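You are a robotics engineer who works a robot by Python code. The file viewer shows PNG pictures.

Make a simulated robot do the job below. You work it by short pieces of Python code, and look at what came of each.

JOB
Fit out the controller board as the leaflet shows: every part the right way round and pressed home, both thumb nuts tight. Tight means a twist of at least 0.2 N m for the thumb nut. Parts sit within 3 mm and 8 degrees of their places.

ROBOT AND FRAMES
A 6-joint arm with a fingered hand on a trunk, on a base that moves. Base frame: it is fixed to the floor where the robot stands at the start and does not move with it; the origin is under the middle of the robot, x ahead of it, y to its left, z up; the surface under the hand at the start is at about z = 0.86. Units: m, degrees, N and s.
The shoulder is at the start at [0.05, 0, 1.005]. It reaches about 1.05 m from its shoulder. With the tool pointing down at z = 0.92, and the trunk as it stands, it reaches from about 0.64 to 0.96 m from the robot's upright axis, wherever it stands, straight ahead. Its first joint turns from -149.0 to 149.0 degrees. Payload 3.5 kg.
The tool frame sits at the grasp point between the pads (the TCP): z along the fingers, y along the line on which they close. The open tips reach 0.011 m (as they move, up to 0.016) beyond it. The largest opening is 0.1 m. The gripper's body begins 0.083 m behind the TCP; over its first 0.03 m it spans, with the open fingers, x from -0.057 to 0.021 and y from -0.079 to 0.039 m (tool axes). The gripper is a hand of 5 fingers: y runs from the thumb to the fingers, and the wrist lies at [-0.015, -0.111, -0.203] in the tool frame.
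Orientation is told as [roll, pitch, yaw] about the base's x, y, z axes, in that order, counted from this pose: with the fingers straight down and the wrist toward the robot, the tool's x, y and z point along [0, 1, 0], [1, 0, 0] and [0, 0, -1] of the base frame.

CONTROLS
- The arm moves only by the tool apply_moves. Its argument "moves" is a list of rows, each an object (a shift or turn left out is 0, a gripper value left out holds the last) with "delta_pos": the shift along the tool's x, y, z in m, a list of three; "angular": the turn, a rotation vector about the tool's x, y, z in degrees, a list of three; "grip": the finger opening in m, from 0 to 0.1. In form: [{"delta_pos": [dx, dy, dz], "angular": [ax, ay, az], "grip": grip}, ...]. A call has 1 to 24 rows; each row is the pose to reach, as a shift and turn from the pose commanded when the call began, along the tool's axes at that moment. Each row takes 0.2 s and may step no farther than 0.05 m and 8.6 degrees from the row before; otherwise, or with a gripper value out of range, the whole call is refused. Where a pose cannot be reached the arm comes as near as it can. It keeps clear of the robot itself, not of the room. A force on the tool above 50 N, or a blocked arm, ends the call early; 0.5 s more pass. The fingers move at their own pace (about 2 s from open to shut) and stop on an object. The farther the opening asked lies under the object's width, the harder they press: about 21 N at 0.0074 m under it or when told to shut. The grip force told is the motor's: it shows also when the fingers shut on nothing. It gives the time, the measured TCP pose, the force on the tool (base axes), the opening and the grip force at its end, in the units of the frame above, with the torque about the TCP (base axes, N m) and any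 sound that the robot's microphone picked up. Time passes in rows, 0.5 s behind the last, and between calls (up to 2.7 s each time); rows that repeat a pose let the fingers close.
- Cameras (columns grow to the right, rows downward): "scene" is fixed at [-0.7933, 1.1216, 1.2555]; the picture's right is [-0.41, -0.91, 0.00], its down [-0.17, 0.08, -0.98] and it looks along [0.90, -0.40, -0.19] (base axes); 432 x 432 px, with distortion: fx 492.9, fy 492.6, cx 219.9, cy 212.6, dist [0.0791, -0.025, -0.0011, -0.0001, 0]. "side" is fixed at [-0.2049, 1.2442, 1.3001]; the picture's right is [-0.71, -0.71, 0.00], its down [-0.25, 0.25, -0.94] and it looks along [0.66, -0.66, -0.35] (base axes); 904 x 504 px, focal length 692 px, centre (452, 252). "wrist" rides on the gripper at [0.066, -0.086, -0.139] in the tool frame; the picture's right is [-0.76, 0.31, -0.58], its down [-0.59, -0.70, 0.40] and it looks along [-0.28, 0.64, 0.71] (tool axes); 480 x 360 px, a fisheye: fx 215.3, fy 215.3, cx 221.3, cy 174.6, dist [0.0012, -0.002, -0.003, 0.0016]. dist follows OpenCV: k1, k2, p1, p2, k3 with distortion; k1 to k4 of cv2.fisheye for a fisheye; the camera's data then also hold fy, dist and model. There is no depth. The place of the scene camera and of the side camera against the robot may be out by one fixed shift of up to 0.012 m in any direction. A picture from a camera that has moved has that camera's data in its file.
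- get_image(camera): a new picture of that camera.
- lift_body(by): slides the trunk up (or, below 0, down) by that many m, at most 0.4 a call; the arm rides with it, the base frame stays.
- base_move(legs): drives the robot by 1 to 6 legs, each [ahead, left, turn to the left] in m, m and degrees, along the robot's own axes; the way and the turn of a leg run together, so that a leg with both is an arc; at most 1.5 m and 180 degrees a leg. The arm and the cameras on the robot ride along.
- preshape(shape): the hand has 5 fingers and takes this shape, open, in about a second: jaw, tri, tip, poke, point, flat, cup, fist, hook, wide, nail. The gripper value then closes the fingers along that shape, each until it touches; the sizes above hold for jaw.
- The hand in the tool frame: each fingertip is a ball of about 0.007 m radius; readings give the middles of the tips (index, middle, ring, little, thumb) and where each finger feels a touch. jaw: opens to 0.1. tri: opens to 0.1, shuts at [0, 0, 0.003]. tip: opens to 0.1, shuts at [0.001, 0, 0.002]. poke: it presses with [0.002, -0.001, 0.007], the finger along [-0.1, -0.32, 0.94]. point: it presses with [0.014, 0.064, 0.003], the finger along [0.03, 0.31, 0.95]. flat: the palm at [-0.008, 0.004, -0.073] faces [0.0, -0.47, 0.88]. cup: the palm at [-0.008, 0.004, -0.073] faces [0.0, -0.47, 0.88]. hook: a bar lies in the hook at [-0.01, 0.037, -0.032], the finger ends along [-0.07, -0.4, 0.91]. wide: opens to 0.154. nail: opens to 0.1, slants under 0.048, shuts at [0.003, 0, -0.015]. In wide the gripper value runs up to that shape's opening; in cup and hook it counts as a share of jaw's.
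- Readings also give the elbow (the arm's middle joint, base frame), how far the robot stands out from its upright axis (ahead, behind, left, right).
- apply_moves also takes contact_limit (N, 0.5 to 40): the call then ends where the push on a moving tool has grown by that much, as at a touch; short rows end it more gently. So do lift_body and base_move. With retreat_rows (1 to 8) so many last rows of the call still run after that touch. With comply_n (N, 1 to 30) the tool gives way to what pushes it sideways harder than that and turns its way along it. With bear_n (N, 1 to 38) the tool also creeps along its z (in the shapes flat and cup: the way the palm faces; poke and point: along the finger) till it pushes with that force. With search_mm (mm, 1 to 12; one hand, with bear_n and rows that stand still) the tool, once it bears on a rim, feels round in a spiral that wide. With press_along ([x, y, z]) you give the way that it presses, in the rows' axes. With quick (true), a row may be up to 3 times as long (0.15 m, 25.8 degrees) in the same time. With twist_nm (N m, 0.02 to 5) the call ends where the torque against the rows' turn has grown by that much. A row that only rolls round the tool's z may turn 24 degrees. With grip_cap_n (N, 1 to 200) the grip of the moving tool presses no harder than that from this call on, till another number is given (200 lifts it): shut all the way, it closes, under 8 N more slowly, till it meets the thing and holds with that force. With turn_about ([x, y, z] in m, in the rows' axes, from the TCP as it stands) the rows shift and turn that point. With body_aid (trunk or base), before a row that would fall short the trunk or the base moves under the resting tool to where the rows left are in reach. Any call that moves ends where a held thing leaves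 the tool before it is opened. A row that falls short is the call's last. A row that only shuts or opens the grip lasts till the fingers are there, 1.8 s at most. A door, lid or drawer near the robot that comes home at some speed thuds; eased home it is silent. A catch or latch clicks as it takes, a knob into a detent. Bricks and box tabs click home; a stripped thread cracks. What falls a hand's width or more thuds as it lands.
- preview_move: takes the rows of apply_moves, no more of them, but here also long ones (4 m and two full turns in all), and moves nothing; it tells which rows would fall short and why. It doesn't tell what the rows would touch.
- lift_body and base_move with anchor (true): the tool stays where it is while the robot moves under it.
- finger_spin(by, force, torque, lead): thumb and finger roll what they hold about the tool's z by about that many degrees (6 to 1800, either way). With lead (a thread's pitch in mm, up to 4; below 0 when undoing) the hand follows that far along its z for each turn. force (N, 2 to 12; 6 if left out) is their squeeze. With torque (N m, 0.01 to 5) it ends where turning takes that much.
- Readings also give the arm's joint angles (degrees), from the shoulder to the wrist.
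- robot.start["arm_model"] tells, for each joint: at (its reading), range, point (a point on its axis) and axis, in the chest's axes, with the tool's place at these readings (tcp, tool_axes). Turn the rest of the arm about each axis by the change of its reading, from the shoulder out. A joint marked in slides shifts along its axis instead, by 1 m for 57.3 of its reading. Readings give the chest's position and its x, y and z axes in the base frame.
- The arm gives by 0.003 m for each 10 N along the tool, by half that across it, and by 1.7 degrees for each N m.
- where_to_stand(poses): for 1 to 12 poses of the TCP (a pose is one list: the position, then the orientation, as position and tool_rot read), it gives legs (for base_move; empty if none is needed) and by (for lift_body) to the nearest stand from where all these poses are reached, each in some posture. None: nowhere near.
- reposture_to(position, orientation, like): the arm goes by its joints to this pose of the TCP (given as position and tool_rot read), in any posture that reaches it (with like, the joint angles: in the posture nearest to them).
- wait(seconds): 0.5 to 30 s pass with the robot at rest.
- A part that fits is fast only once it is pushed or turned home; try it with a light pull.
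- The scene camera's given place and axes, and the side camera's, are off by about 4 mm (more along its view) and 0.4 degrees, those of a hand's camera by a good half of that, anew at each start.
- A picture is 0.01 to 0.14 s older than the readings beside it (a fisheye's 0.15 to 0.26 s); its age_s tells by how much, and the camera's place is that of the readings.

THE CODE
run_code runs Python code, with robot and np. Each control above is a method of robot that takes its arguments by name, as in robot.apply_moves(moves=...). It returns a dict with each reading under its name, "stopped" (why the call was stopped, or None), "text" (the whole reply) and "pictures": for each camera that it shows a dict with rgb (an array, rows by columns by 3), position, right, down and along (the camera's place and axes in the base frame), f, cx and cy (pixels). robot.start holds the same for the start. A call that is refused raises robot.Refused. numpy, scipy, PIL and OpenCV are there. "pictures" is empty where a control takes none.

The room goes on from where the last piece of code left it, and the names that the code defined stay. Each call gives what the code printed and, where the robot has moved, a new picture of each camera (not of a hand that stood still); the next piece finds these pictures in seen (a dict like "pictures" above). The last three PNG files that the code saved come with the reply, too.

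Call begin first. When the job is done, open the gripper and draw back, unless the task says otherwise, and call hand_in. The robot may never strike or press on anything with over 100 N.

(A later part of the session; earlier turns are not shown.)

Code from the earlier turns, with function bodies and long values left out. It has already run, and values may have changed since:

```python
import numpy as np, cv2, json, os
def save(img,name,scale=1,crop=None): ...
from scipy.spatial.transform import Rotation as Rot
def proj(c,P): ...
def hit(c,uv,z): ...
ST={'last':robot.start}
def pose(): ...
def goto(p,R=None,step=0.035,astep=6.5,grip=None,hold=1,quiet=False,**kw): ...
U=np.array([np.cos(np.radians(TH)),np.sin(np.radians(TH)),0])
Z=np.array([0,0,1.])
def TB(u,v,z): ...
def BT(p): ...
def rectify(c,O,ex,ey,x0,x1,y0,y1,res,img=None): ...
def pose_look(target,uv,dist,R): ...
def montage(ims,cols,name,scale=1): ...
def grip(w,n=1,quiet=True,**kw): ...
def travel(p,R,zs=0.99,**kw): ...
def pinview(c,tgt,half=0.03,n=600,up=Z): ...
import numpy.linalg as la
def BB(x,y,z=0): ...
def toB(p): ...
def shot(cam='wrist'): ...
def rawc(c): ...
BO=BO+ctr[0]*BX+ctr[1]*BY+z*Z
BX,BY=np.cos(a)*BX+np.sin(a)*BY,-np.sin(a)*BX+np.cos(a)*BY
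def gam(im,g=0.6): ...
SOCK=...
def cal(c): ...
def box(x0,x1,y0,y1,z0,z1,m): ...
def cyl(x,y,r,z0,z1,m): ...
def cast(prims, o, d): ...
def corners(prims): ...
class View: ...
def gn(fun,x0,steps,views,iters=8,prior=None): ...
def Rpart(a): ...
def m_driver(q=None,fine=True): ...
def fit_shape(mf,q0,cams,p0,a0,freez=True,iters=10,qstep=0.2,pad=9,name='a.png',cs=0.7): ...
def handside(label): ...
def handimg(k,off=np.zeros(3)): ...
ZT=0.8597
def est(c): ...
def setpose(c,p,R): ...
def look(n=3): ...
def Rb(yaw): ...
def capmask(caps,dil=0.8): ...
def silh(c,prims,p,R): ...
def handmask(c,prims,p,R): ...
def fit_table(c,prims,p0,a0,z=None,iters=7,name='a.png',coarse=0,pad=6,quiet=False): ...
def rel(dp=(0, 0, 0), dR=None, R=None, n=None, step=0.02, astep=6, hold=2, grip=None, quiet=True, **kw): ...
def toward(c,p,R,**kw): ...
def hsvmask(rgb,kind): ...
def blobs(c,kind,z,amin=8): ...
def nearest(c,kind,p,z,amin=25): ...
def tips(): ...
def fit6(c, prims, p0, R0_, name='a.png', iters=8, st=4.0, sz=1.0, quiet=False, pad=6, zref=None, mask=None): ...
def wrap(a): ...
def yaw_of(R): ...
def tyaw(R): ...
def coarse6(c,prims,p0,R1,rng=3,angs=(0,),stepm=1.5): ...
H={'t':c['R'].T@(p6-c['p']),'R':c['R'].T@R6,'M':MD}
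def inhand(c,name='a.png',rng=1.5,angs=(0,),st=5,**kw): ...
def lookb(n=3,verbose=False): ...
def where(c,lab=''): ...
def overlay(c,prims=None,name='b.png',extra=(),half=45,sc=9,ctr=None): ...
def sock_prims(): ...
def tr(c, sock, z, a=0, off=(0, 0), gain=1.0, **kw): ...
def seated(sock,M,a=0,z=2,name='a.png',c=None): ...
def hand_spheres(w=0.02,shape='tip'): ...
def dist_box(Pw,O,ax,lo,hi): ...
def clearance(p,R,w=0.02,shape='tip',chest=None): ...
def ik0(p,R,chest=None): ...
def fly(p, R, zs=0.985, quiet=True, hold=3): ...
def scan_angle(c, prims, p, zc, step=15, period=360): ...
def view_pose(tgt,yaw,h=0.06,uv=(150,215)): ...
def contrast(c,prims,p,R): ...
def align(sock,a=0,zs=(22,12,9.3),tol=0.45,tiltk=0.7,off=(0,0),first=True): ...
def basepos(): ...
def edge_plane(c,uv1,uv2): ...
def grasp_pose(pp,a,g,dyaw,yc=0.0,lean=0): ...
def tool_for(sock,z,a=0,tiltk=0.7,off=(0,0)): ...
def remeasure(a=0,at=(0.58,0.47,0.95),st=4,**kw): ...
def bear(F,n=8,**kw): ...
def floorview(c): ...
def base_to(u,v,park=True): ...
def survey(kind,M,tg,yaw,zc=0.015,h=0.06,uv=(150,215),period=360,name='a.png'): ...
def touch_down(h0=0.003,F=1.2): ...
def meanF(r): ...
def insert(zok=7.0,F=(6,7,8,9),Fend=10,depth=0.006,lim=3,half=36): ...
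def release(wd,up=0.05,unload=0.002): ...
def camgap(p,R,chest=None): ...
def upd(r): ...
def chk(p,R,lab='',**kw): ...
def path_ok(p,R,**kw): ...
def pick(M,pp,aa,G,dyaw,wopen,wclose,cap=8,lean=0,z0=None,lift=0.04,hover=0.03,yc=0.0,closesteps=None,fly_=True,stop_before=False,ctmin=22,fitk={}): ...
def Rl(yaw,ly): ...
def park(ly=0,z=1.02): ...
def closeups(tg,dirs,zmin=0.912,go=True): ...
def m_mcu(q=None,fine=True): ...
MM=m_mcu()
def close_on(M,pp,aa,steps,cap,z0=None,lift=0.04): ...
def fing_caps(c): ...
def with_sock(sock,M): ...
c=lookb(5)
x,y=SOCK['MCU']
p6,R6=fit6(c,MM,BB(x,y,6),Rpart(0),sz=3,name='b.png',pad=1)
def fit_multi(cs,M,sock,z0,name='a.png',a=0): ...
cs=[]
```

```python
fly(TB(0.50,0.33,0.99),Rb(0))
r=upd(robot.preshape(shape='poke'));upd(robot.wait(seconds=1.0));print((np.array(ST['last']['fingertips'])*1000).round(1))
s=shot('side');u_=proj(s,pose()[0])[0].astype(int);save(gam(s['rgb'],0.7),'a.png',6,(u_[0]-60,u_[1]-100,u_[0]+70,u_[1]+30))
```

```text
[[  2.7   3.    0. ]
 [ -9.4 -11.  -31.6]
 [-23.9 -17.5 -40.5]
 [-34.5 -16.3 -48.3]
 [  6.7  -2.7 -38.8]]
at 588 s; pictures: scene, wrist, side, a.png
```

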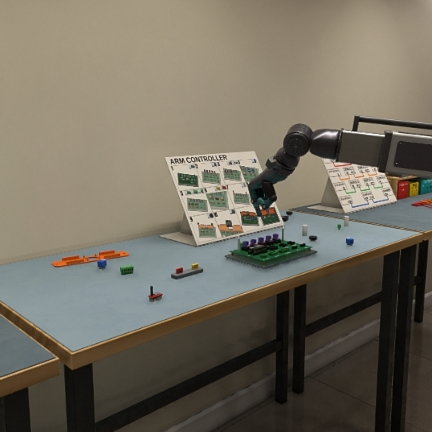

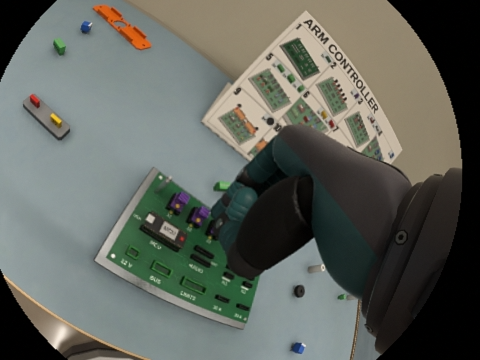

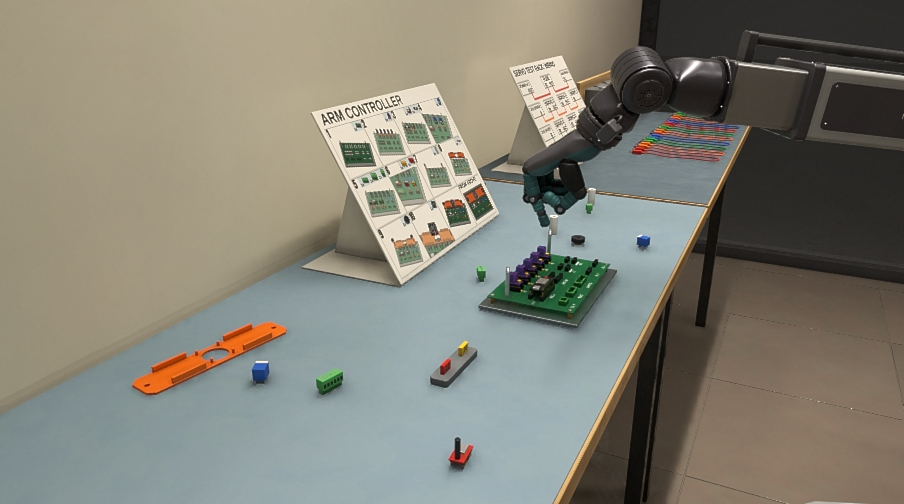

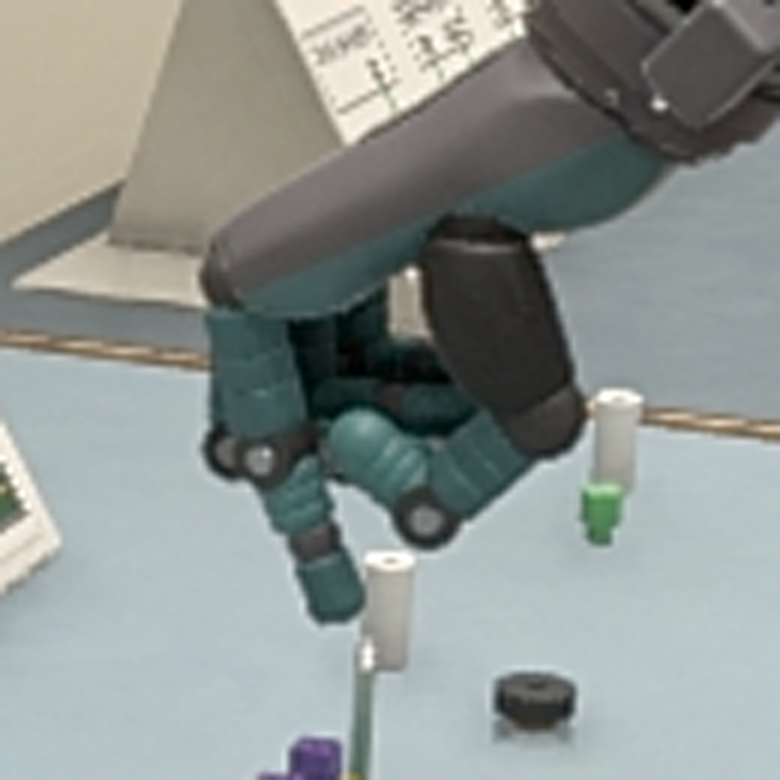

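```python
NP=np.array([-0.1,-0.32,0.94]);NP/=la.norm(NP);PC=np.array([0.0027,0.003,0.0])
def poke_R(yaw,k=1.0):
    ax=np.cross(NP,[0,0,1]);an=np.arcsin(la.norm(ax));return Rb(yaw)@Rot.from_rotvec(ax/la.norm(ax)*an*k).as_matrix()
def press_top(x,y,ztop,yaw=0,Fs=(8,12,16,20),k=1.0,up=0.03):
    R=poke_R(yaw,k);tp=lambda z:BB(x,y,z+7)-R@PC
    chk(tp(ztop-5),R)
    fly(tp(ztop+14),R,zs=0.975);c=lookb()
    toward(c,tp(ztop+3),R,hold=3,step=0.004,contact_limit=3);c=lookb()
    q=toB(c['p']+c['R']@PC);print('tip',q.round(1))
    if np.hypot(q[0]-x,q[1]-y)>0.7: rel(BB(x,y,q[2])-BB(*q),hold=3)
    r=rel([0,0,-0.005],step=0.001,hold=2,contact_limit=2)
    c=lookb();print('touch at',(toB(c['p']+c['R']@PC)-[0,0,7]).round(1),ST['last'].get('touch'))
    snap=False
    for f in Fs:
        r=bear(f,10);c=lookb();print(f,(toB(c['p']+c['R']@PC)-[0,0,7]).round(1),(np.array(ST['last']['fingertips'][0])*1000).round(1))
        if snap: break
        snap='heard' in r['text']
    rel([0,0,0.008],step=0.002,hold=0);rel([0,0,up],hold=3)
    return snap
ok=press_top(-62,-4,20.3,Fs=(8,12,16))
c=seated('MCU',MM,z=3)
```

```text
tcp [0.498 0.337 0.901] yaw -1 q [-34.  82.   0.   1. -42. -37.  59.] margin 12 {'leaf': 0.205, 'wall': 0.431, 'stud': 0.0343} camgap 0.11
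tip [-63.3  -4.4  29.8]
time_s=594.2 position=[0.3631, 0.4774, 0.906] tool_rot=[6.2, -18.6, 17.8] wrist_force=[0.6, 0.3, 0.5] ft_torque=[-0.01, 0.01, 0.01] width=0.0 grasp_force=0.1 joint angles=[-34.1, 82.5, 0.0, 1.1, -40.7, -37.5, 58.4] STOPPED:stopped in row 6: the force on the tool changed by as much as was asked; the commanded pose now lies on the row's line, as far along as the tool got | touch: [[0.002, 0.0015, 0.0071], -, -, -, -] | joints allow a turn about the tool's z of: [140.0, -20.0] | stopped in row 6: the force on the tool changed by as much as was asked; the commanded pose now lies on the row's line, as far along as the tool got
touch at [-61.9  -5.   19.4] [[0.002, 0.0015, 0.0071], None, None, None, None]
time_s=596.4 position=[0.3624, 0.4783, 0.9062] tool_rot=[6.2, -18.9, 17.8] wrist_force=[1.0, 1.0, 8.5] ft_torque=[0.07, -0.04, 0.02] width=0.0 grasp_force=0.0 joint angles=[-34.1, 82.3, 0.0, 1.1, -41.0, -37.1, 58.8] | mean force: [0.49, 0.35, 7.04] | touch: [[0.0043, 0.0042, 0.0067], -, -, -, -] | joints allow a turn about the tool's z of: [140.0, -20.0]
8 [-61.8  -4.3  18.6] [2.4 2.  0. ]
time_s=598.7 position=[0.3631, 0.4784, 0.9032] tool_rot=[6.2, -18.8, 17.8] wrist_force=[2.7, -0.5, 11.0] ft_torque=[0.08, 0.03, -0.01] width=0.0 grasp_force=0.0 joint angles=[-34.1, 82.0, 0.0, 1.1, -41.3, -36.9, 59.2] | mean force: [2.73, 1.11, 10.11] | touch: [[0.0053, -0.0035, 0.0054], -, -, -, -] | joints allow a turn about the tool's z of: [140.0, -20.0]
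12 [-61.8  -4.6  15.7] [ 3.7 -6.5 -3.3]
time_s=601.2 position=[0.3627, 0.4783, 0.9019] tool_rot=[6.3, -18.7, 17.9] wrist_force=[-2.5, 2.0, 12.5] ft_torque=[0.05, 0.08, -0.01] width=0.0 grasp_force=0.1 joint angles=[-34.1, 82.0, 0.0, 1.1, -41.1, -36.9, 59.0] | mean force: [2.37, -0.19, 14.96] | touch: [[0.0041, -0.0062, 0.0042], -, -, -, -] | joints allow a turn about the tool's z of: [140.0, -20.0]
16 [-60.6  -4.8  15.4] [ 3.5 -8.3 -4.1]
seated MCU z [3.37] rms 8.7
at 604 s; pictures: scene, wrist, side, a.png
```

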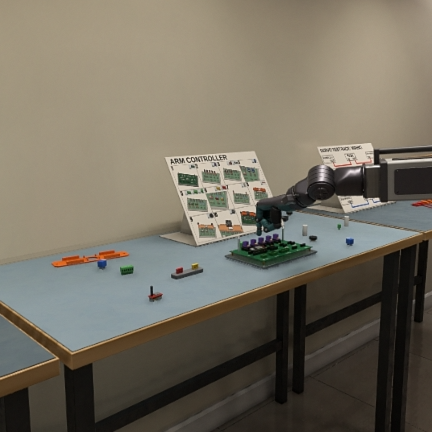

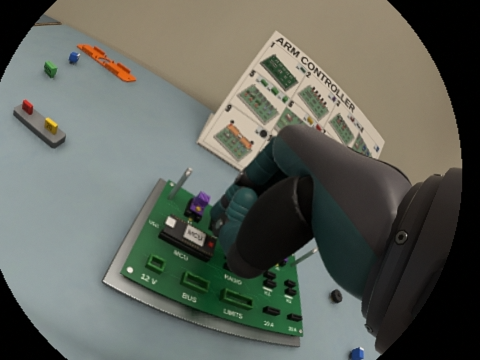

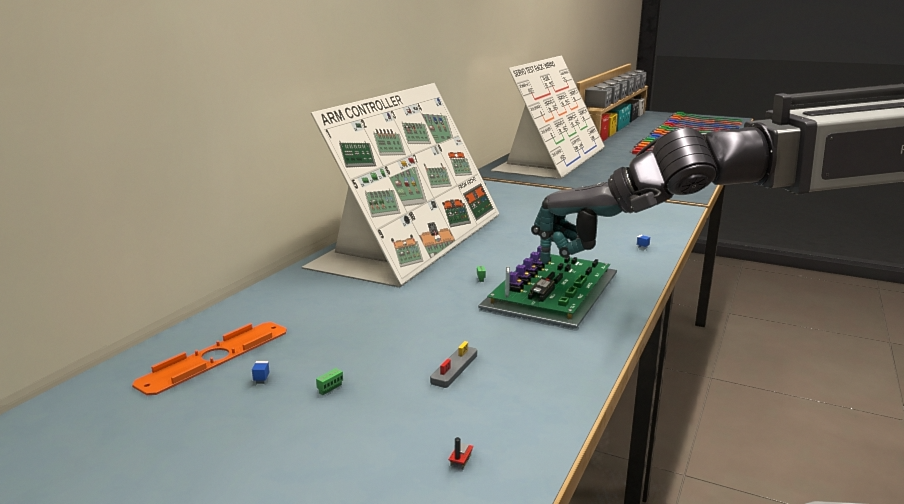

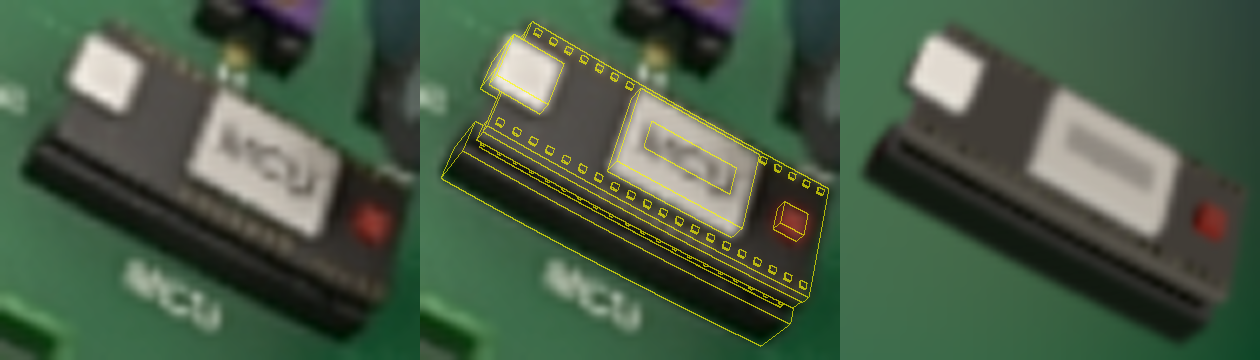

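```python
def views_of(sock,z=15,sets=((0,-20),(60,-20),(-60,0)),dist=0.17):
    x,y=SOCK[sock] if isinstance(sock,str) else sock;cs=[]
    for yw,ly in sets:
        R=Rl(yw,ly);p=pose_look(BB(x,y,z),(130,200),dist,R);p[2]=max(p[2],0.952);fly(p,R,zs=0.97);cs.append(lookb(4))
    return cs
goto(pose()[0]+0.04*Z,Rb(0),quiet=True,hold=2)
upd(robot.preshape(shape='tri'));grip(0.02,1)
cs=views_of('MCU');fit_multi(cs,MM,'MCU',3.3)
```

```text
MCU offset [-0.43 -0.9 ] z 3.96 rot [ 2.4  0.  -0. ] rms 8.0 sd [0.04 0.04 0.04 0.18 0.15 0.07]
at 621 s; pictures: scene, wrist, side, a.png
```

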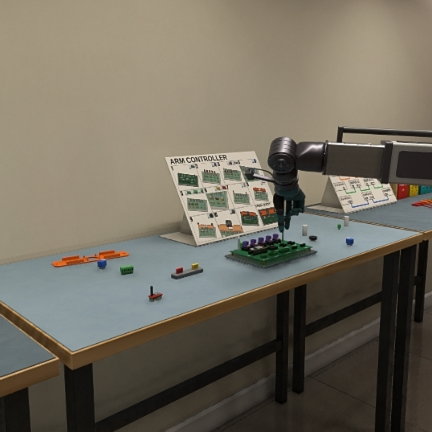

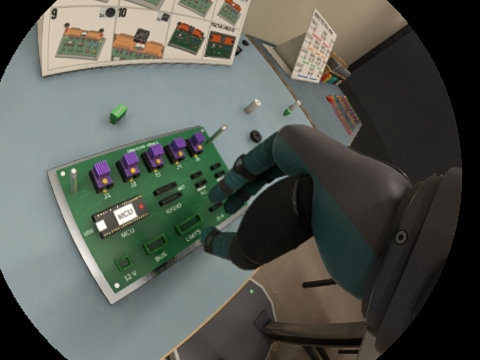

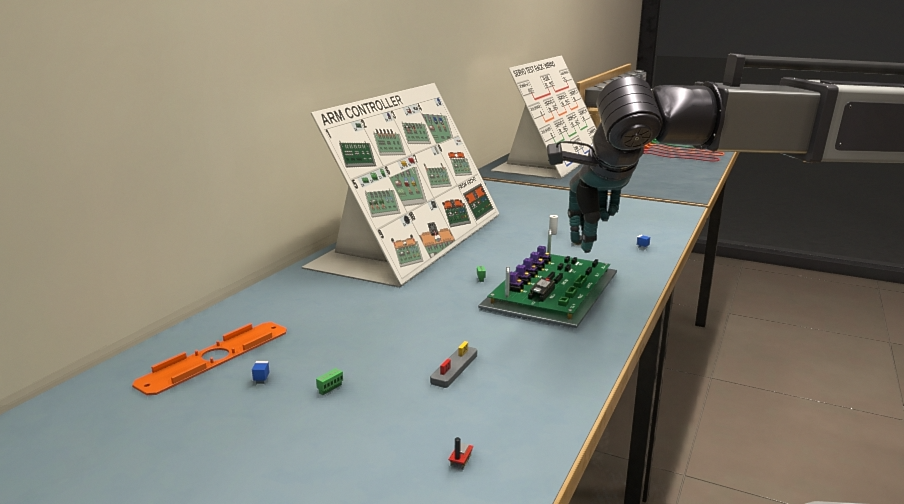

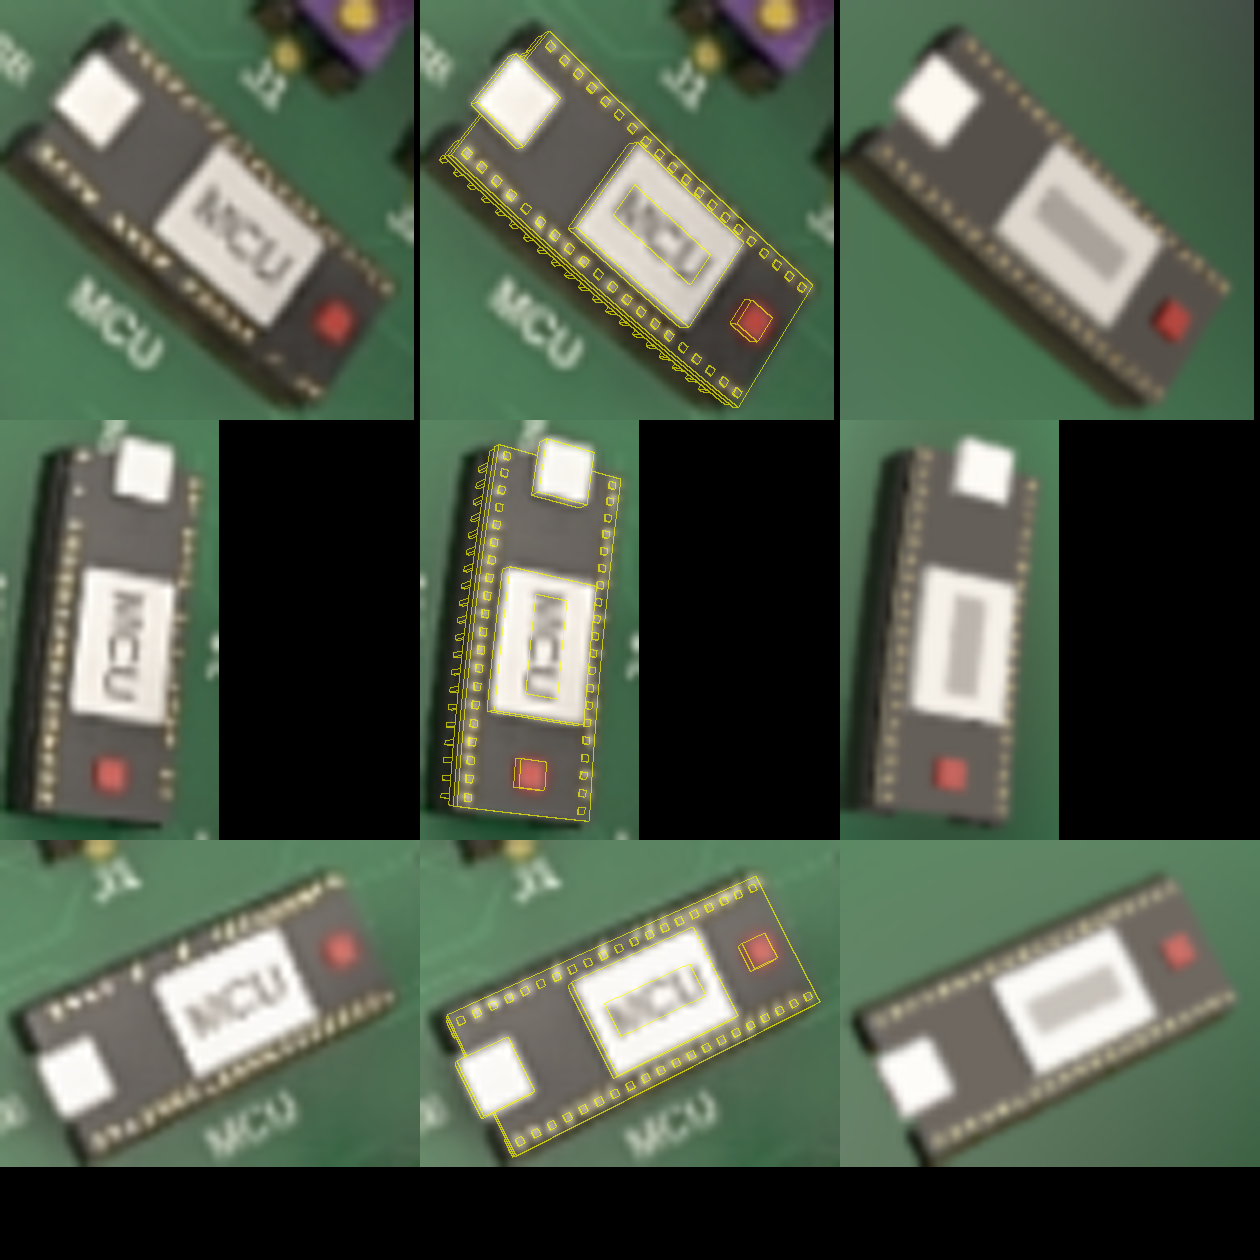

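```python
def press_shut(x,y,ztop,shape='tri',yaw=0,Fs=(8,12,16,20),up=0.03,ly=0):
    R=Rl(yaw,ly)
    fly(BB(x,y,70),R,zs=0.975)
    if ST['last']['shape']!=shape: upd(robot.preshape(shape=shape))
    grip(0.0,2,grip_cap_n=200 if shape=='tri' else 8);upd(robot.wait(seconds=1.0));tips()
    ft=np.array(ST['last']['fingertips']);pc=np.array([0.0003,0.0,0.0025]);tp=lambda z:BB(x,y,z+7)-R@pc
    c=lookb();toward(c,tp(ztop+12),R,hold=3);c=lookb()
    toward(c,tp(ztop+3.5),R,hold=3,step=0.004,contact_limit=3);c=lookb()
    q=toB(c['p']+c['R']@pc)
    if np.hypot(q[0]-x,q[1]-y)>0.7: rel(BB(x,y,q[2])-BB(*q),hold=3)
    r=rel([0,0,-0.006],step=0.001,hold=2,contact_limit=2)
    c=lookb();print('touch at',(toB(c['p']+c['R']@pc)-[0,0,7]).round(1));tips()
    snap='heard' in r['text']
    for f in Fs:
        r=bear(f,10);c=lookb();print(f,(toB(c['p']+c['R']@pc)-[0,0,7]).round(1));tips()
        if snap: break
        snap='heard' in r['text']
    rel([0,0,0.008],step=0.002,hold=0);rel([0,0,up],hold=3)
    return snap
ok=press_shut(-61,-2.5,17.3,Fs=(8,12,16))
```

```text
w 0.0 F 20.8 idx [8.  4.2 1.2] mid [-8.6  1.7  3.3] th [-0.7 -0.7  2. ] touch None
time_s=633.9 position=[0.3674, 0.4805, 0.9084] tool_rot=[0.0, -0.1, 18.8] wrist_force=[0.4, -1.0, 1.1] ft_torque=[-0.05, 0.0, -0.01] width=0.0 grasp_force=21.0 joint angles=[-32.2, 88.6, 0.0, 4.5, -22.0, -57.7, 38.3] STOPPED:stopped in row 5: the force on the tool changed by as much as was asked; the commanded pose now lies on the row's line, as far along as the tool got | joints allow a turn about the tool's z of: [100.0, -160.0] | stopped in row 5: the force on the tool changed by as much as was asked; the commanded pose now lies on the row's line, as far along as the tool got
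touch at [-60.6  -2.5  18.7]
  w 0.0 F 21.0 idx [8.  4.2 1.2] mid [-9.9  1.2  2.4] th [-0.7 -0.7  2. ] touch None
time_s=636.1 position=[0.3673, 0.4805, 0.908] tool_rot=[0.0, 0.4, 18.8] wrist_force=[-1.3, -0.6, 7.6] ft_torque=[0.0, 0.01, 0.04] width=0.0 grasp_force=20.6 joint angles=[-32.1, 88.6, 0.0, 4.6, -21.5, -58.1, 37.9] | mean force: [-0.77, -0.21, 7.42] | joints allow a turn about the tool's z of: [100.0, -160.0]
8 [-60.6  -2.6  18.2]
  w 0.0 F 20.6 idx [8.  4.2 1.2] mid [-9.9  1.2  2.4] th [ 0.6 -1.1  0.2] touch None
time_s=638.3 position=[0.3676, 0.4803, 0.9073] tool_rot=[-0.1, 0.0, 18.9] wrist_force=[-0.8, -1.7, 12.8] ft_torque=[0.0, 0.02, 0.04] width=0.0 grasp_force=20.9 joint angles=[-32.2, 88.5, 0.0, 4.6, -21.7, -57.9, 38.1] | mean force: [-0.47, -1.05, 11.5] | joints allow a turn about the tool's z of: [100.0, -160.0]
12 [-60.7  -2.7  17.8]
  w 0.0 F 20.9 idx [8.  4.2 1.2] mid [-9.9  1.2  2.4] th [-0.2 -0.7  1.4] touch None
   HEARD at 640.5 ['heard: snap']
time_s=640.5 position=[0.3672, 0.4807, 0.9057] tool_rot=[0.0, -0.1, 18.9] wrist_force=[-1.3, -1.9, 14.9] ft_torque=[0.02, 0.05, 0.03] width=0.0 grasp_force=21.0 joint angles=[-32.1, 88.2, 0.0, 4.6, -21.8, -57.5, 38.2] | mean force: [0.78, -0.06, 14.06] | touch: [-, -, -, -, [0.0017, 0.0002, 0.0046]] | joints allow a turn about the tool's z of: [100.0, -160.0] | heard: snap
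16 [-60.5  -2.   15.1]
  w 0.0 F 21.0 idx [8.8 5.1 0.6] mid [-9.9  1.2  2.4] th [-0.2 -0.7  1.4] touch [None, None, None, None, [1.7, 0.2, 4.6]]
at 643 s; pictures: scene, wrist, side
```

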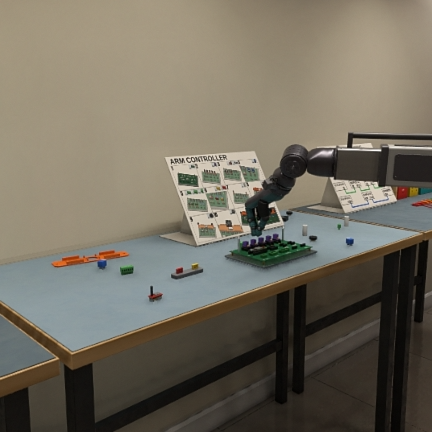

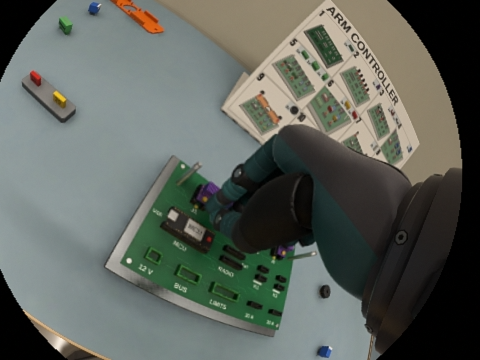

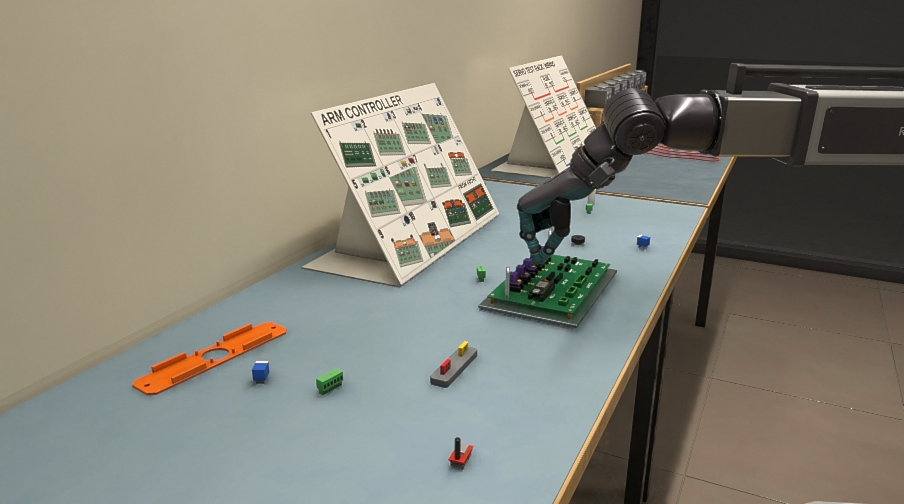

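```python
grip(0.02,1,grip_cap_n=8)
cs=views_of('MCU',sets=((0,-20),(60,-20)));fit_multi(cs,MM,'MCU',2.2)
park();upd(robot.preshape(shape='fist'));base_to(-0.135,0.40,park=False)
tr_=hit(shot('side'),(461,455),0.870)[0];print(BT(tr_))
pv,Rv=view_pose(tr_,10,h=0.08);chk(pv,Rv);fly(pv,Rv);c=look()
tr_,d_=nearest(c,'red',tr_,ZT+0.010);print(BT(tr_),d_)
pl=closeups(tr_,[(0,0,-1),(0.2,-0.7,-0.65),(0.7,0.2,-0.65)],zmin=0.925)
```

```text
MCU offset [-0.42  0.03] z 1.96 rot [ 0.7  0.5 -0.2] rms 6.9 sd [0.04 0.06 0.06 0.24 0.18 0.11]
base (array([-0.1352,  0.4042]), 18.3) tcp [0.5427 0.3983 1.0186]
[0.4513 0.7256 0.87  ]
 tcp [0.462 0.688 0.94 ] yaw 10 q [-30.  92.   0.   1. -14. -57.  24.] margin 15 {'leaf': 0.371, 'wall': 0.444, 'stud': 0.2815} camgap 0.11
[0.4467 0.7224 0.8697] 0.005627403091907249
plan [0.5193 0.6257 0.9251] [-18.   0.  19.] dist 0.165 [ 0.08 -0.06 -0.99] [[ 46. 218.]] [-29.  90.   0.   5. -34. -66.  30.]
   stud 0.204 leaf 0.301 camgap 0.11
plan [0.4939 0.6275 0.948 ] [-60.  -4.  11.] dist 0.107 [ 0.18 -0.62 -0.76] [[ 41. 172.]] [-41.  84.   0.   9. -69. -93.  30.]
   stud 0.244 leaf 0.336 camgap 0.11
plan [0.5535 0.6795 0.9492] [-60.  -5.  71.] dist 0.107 [ 0.62  0.18 -0.76] [[59. 97.]] [-34.  82.   0.   2. -63. -30.   3.]
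   stud 0.26 leaf 0.344 camgap 0.11
at 663 s; pictures: scene, wrist, side, a.png
```

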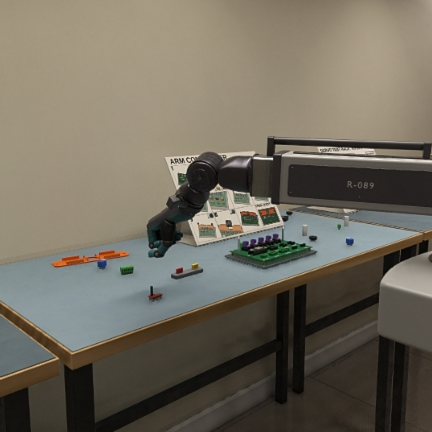

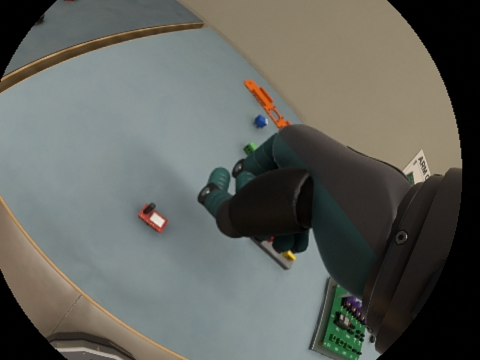

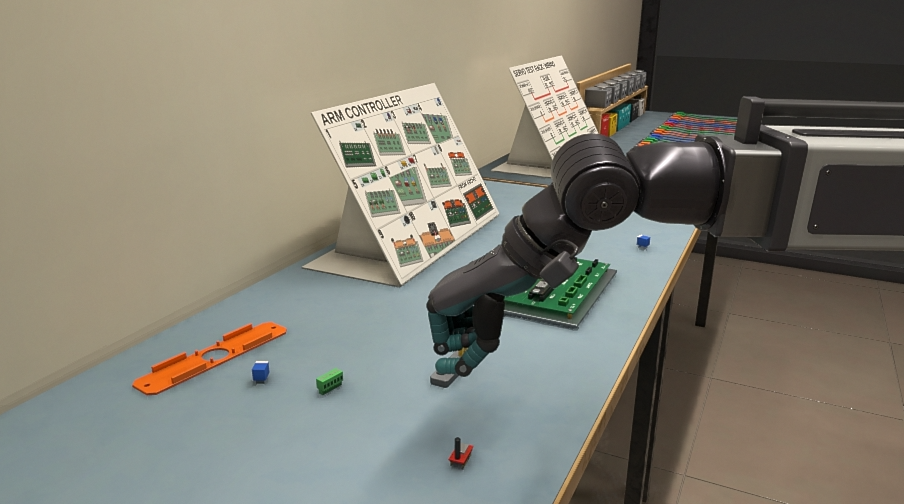

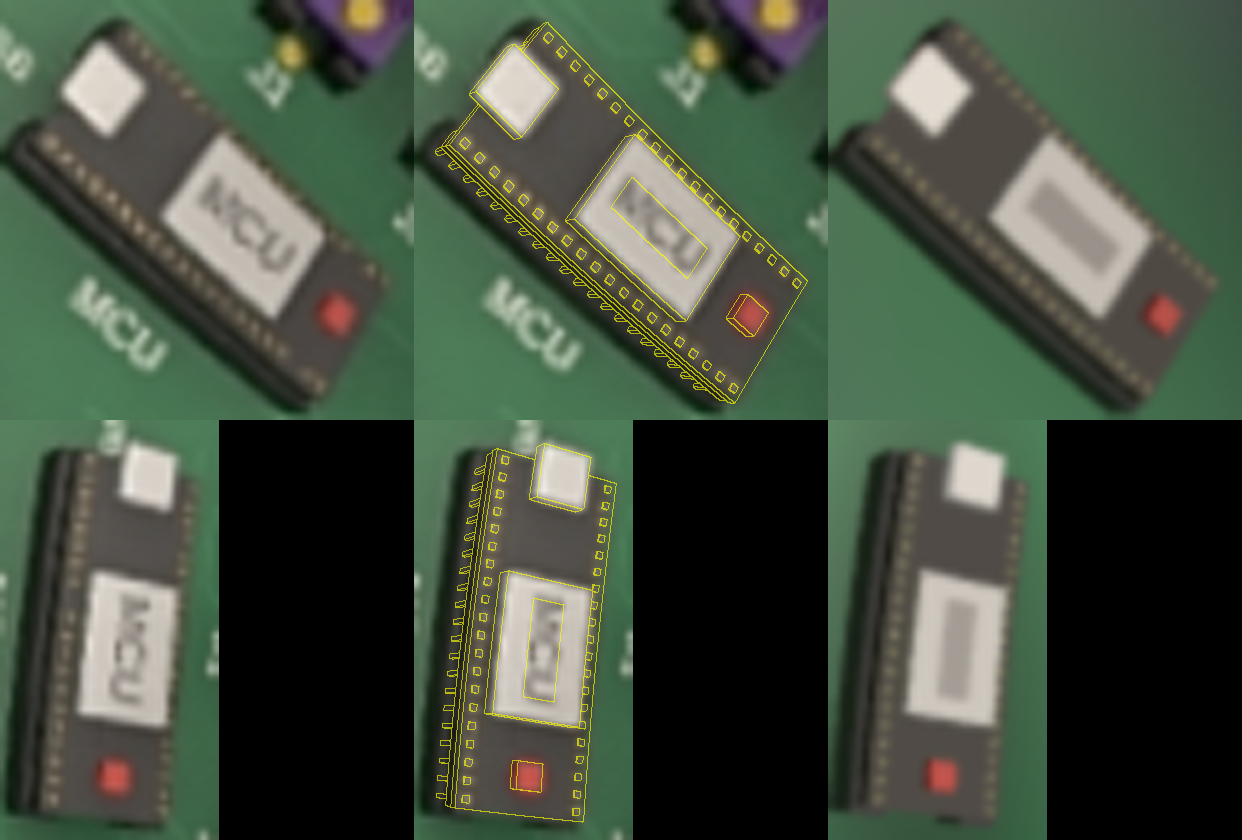

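```python
RV=[]
for p,R,ok in pl:
    if ok:
        travel(p,R,quiet=True);RV.append(look(4))
goto(pose()[0]+0.06*Z,quiet=True,hold=2)
montage([gam(pinview(c,tr_+0.005*Z,0.026,430,up=U if i==0 else Z),0.7) for i,c in enumerate(RV)],3,'a.png')
save(gam(rectify(RV[0],np.r_[tr_[:2],0.870],BX,BY,-0.025,0.025,-0.025,0.025,0.0001),0.7),'b.png')
```

```text
at 676 s; pictures: scene, wrist, side, a.png, b.png
```

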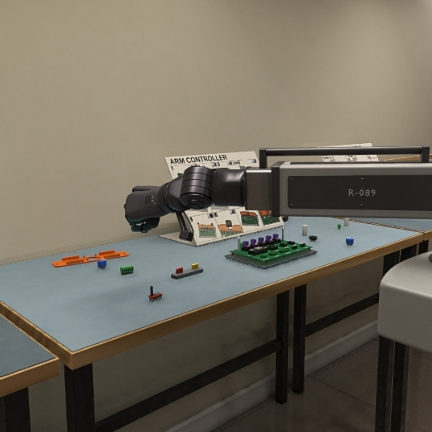

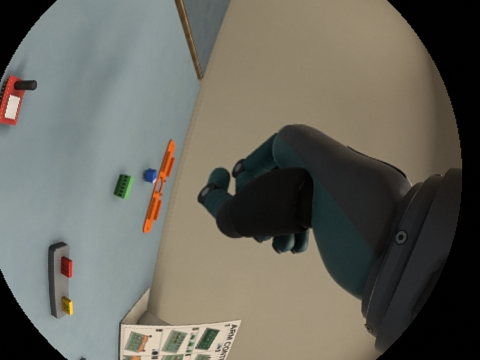

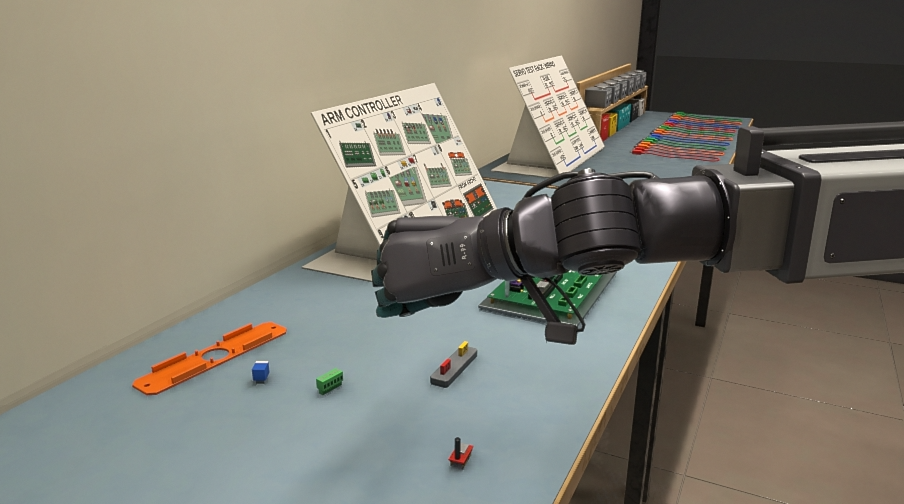

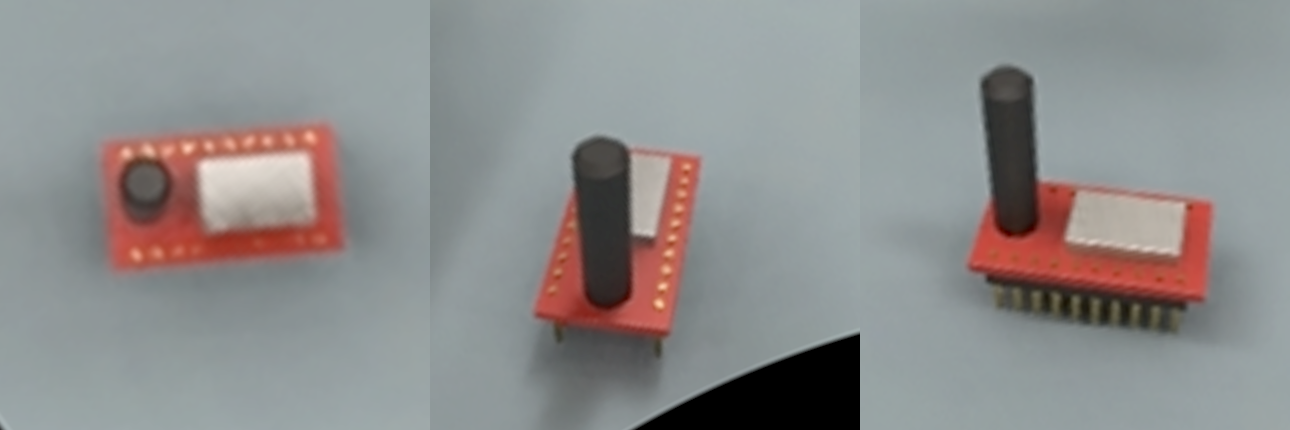

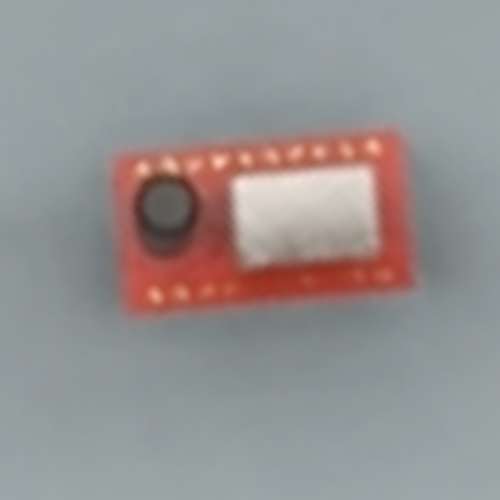

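```python
def m_radio(q=None):
    zp,hx,hy,sx,shx,shy,sh,ax,ar,ah=q if q is not None else QR
    Pm=[box(-hx,hx,-hy,hy,zp-1.6,zp,0),box(sx-shx,sx+shx,-shy,shy,zp,zp+sh,1),cyl(ax,0,ar,zp,zp+ah,2)]
    for sy in(-1,1):
        Pm.append(box(-12.7,12.7,sy*6.35-1.25,sy*6.35+1.25,zp-4.1,zp-1.6,3))
        for k in range(10):
            xx=(k-4.5)*2.54;Pm.append(box(xx-.32,xx+.32,sy*6.35-.32,sy*6.35+.32,0,zp-4.1,4));Pm.append(box(xx-.5,xx+.5,sy*6.35-.5,sy*6.35+.5,zp,zp+0.3,5))
    return Pm
QR=[10.3,14.5,8,-4,7,4.5,2.3,10,2.7,22]
q,pr,ar=fit_shape(m_radio,QR,RV,np.r_[(tr_+0.0026*BY+0.0013*BX)[:2],ZT],-174.5,iters=7)
```

```text
q [10.4  14.62  7.95 -4.29  6.96  4.56  2.63  9.7   2.89 22.06] p [0.1945 0.8271 0.8596] [0.4494 0.7211 0.8596] a -175.1 rms 7.61 cam [[-0.13, -0.17, -0.02], [-0.31, -0.36, -0.04], [0.37, 0.38, 0.09]]
at 676 s; pictures: a.png
```

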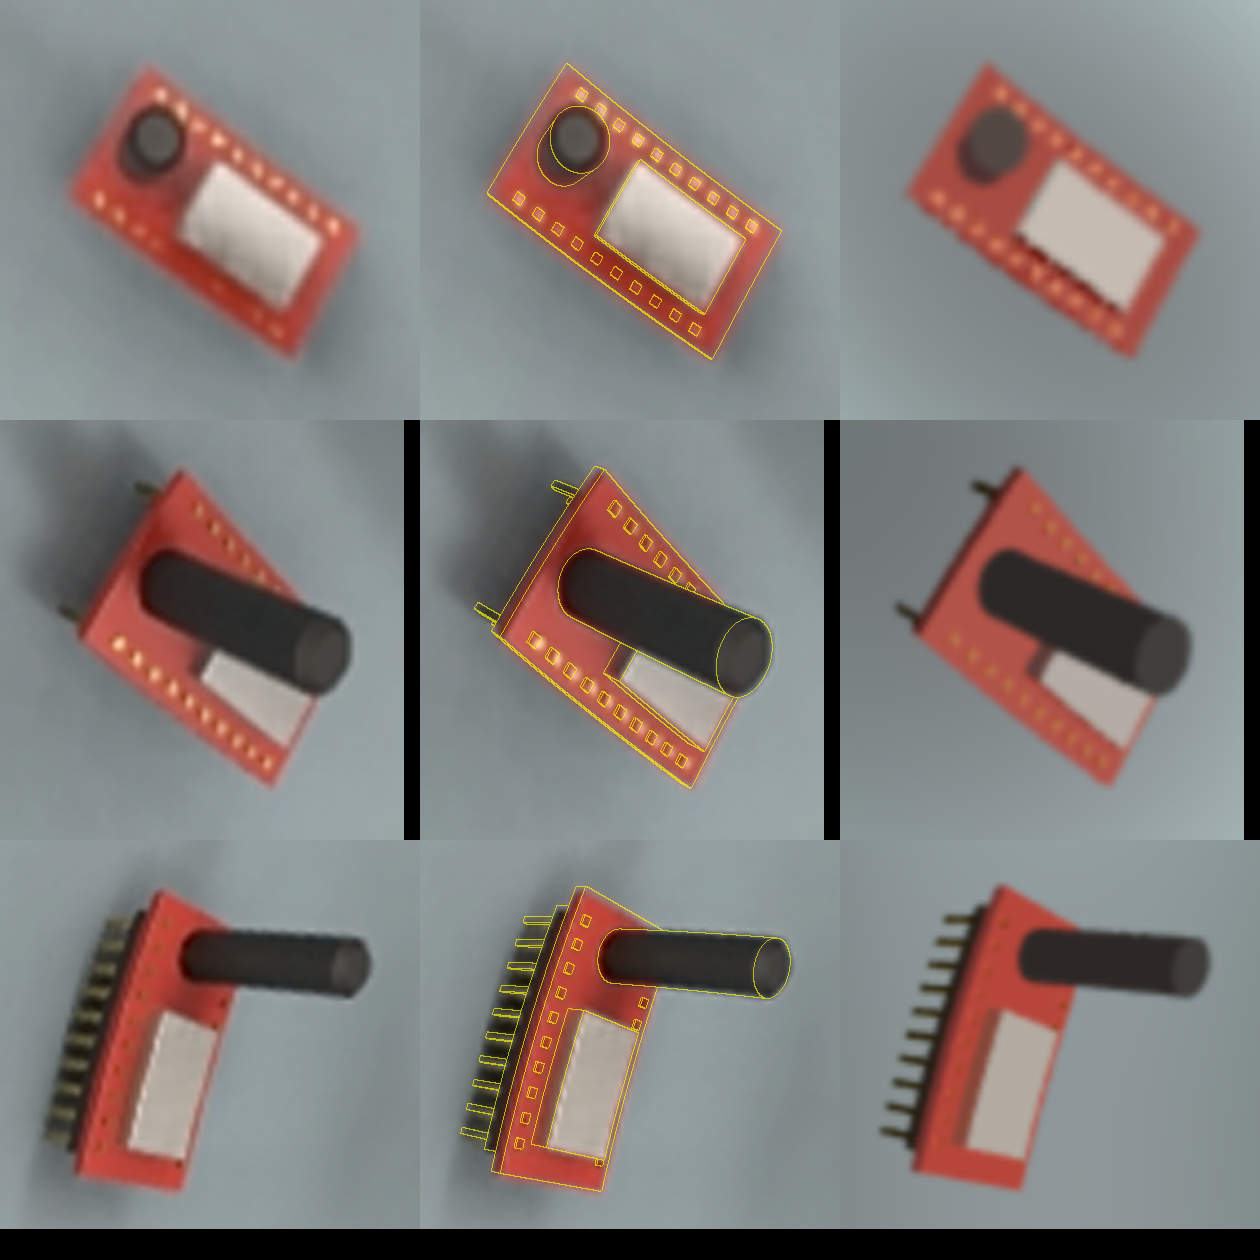

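```python
QR=[10.35,14.55,7.95,-4.3,7,4.55,2.6,9.7,2.9,22];MR=m_radio()
goto(TB(0.50,0.66,1.0),Rb(5),quiet=True,hold=2)
upd(robot.preshape(shape='tri'))
GR=(0,0,8.8)
spot=TB(0.47,0.485,ZT)
chk(*grasp_pose(pr,ar,GR,180),shape='tri');chk(*grasp_pose(spot,65,GR,180),shape='tri');chk(*grasp_pose(spot,65,GR,0),shape='tri')
pick(MR,pr,ar,GR,180,0.029,0.008,cap=10,closesteps=[0.017,0.007])
```

```text
tcp [0.449 0.72  0.871] yaw 5 q [-35.  84.   0.   2. -22. -53.  38.] margin 21 {'leaf': 0.385, 'wall': 0.459, 'stud': 0.3} camgap 0.11
 tcp [0.469 0.485 0.871] yaw -115 q [ -18.   85.    0.    8.  -28. -110.  129.] margin 5 {'leaf': 0.234, 'wall': 0.362, 'stud': 0.1001} camgap 0.11
 tcp [0.471 0.485 0.871] yaw 65 q [  2.  84.   0.   3.  36. -72. -75.] margin 26 {'leaf': 0.234, 'wall': 0.421, 'stud': 0.083} camgap 0.091
 hover 0 [0.45   0.721  0.8597] -174.8 contrast 87
 hover 1 [0.4504 0.7206 0.8597] -175.4 contrast 72
 hover 2 [0.4497 0.7213 0.8597] -174.9 contrast 71
  err [-0.6  1.6 -0.2] 0.6
 hover 3 [0.4497 0.7211 0.8597] -175.0 contrast 70
  err [ 1.1 -0.8 -0.9] -0.4
  w 0.0125 F 10.0 idx [ 8.8 11.4  3.8] mid [-7.2 13.9  3.2] th [  0.  -13.7   1.5] touch [[8.6, 7.6, 1.8], [-8.2, 8.1, 2.6], None, None, [0.9, -9.5, 4.2]]
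fit6 in tool [-0.6  1.3 12.1] axis in tool deg [-3.1 -0.2] a -170.9 rel yaw 176.2 rms 3.9 sd [0.12 0.07 0.09 0.37 0.59 0.4 ]
  w 0.0125 F 10.5 idx [ 8.8 11.4  3.8] mid [-7.2 13.9  3.2] th [  0.5 -13.4   0.6] touch [[8.8, 7.6, 1.6], [-9.4, 9.3, 2.1], None, None, [1.7, -8.4, 1.3]]
fit6 in tool [-0.4  1.7 12.1] axis in tool deg [-3.4 -0.8] a -170.3 rel yaw 175.6 rms 3.9 sd [0.11 0.06 0.09 0.33 0.45 0.35]
at 694 s; pictures: scene, wrist, side, a.png, b.png, c.png
```

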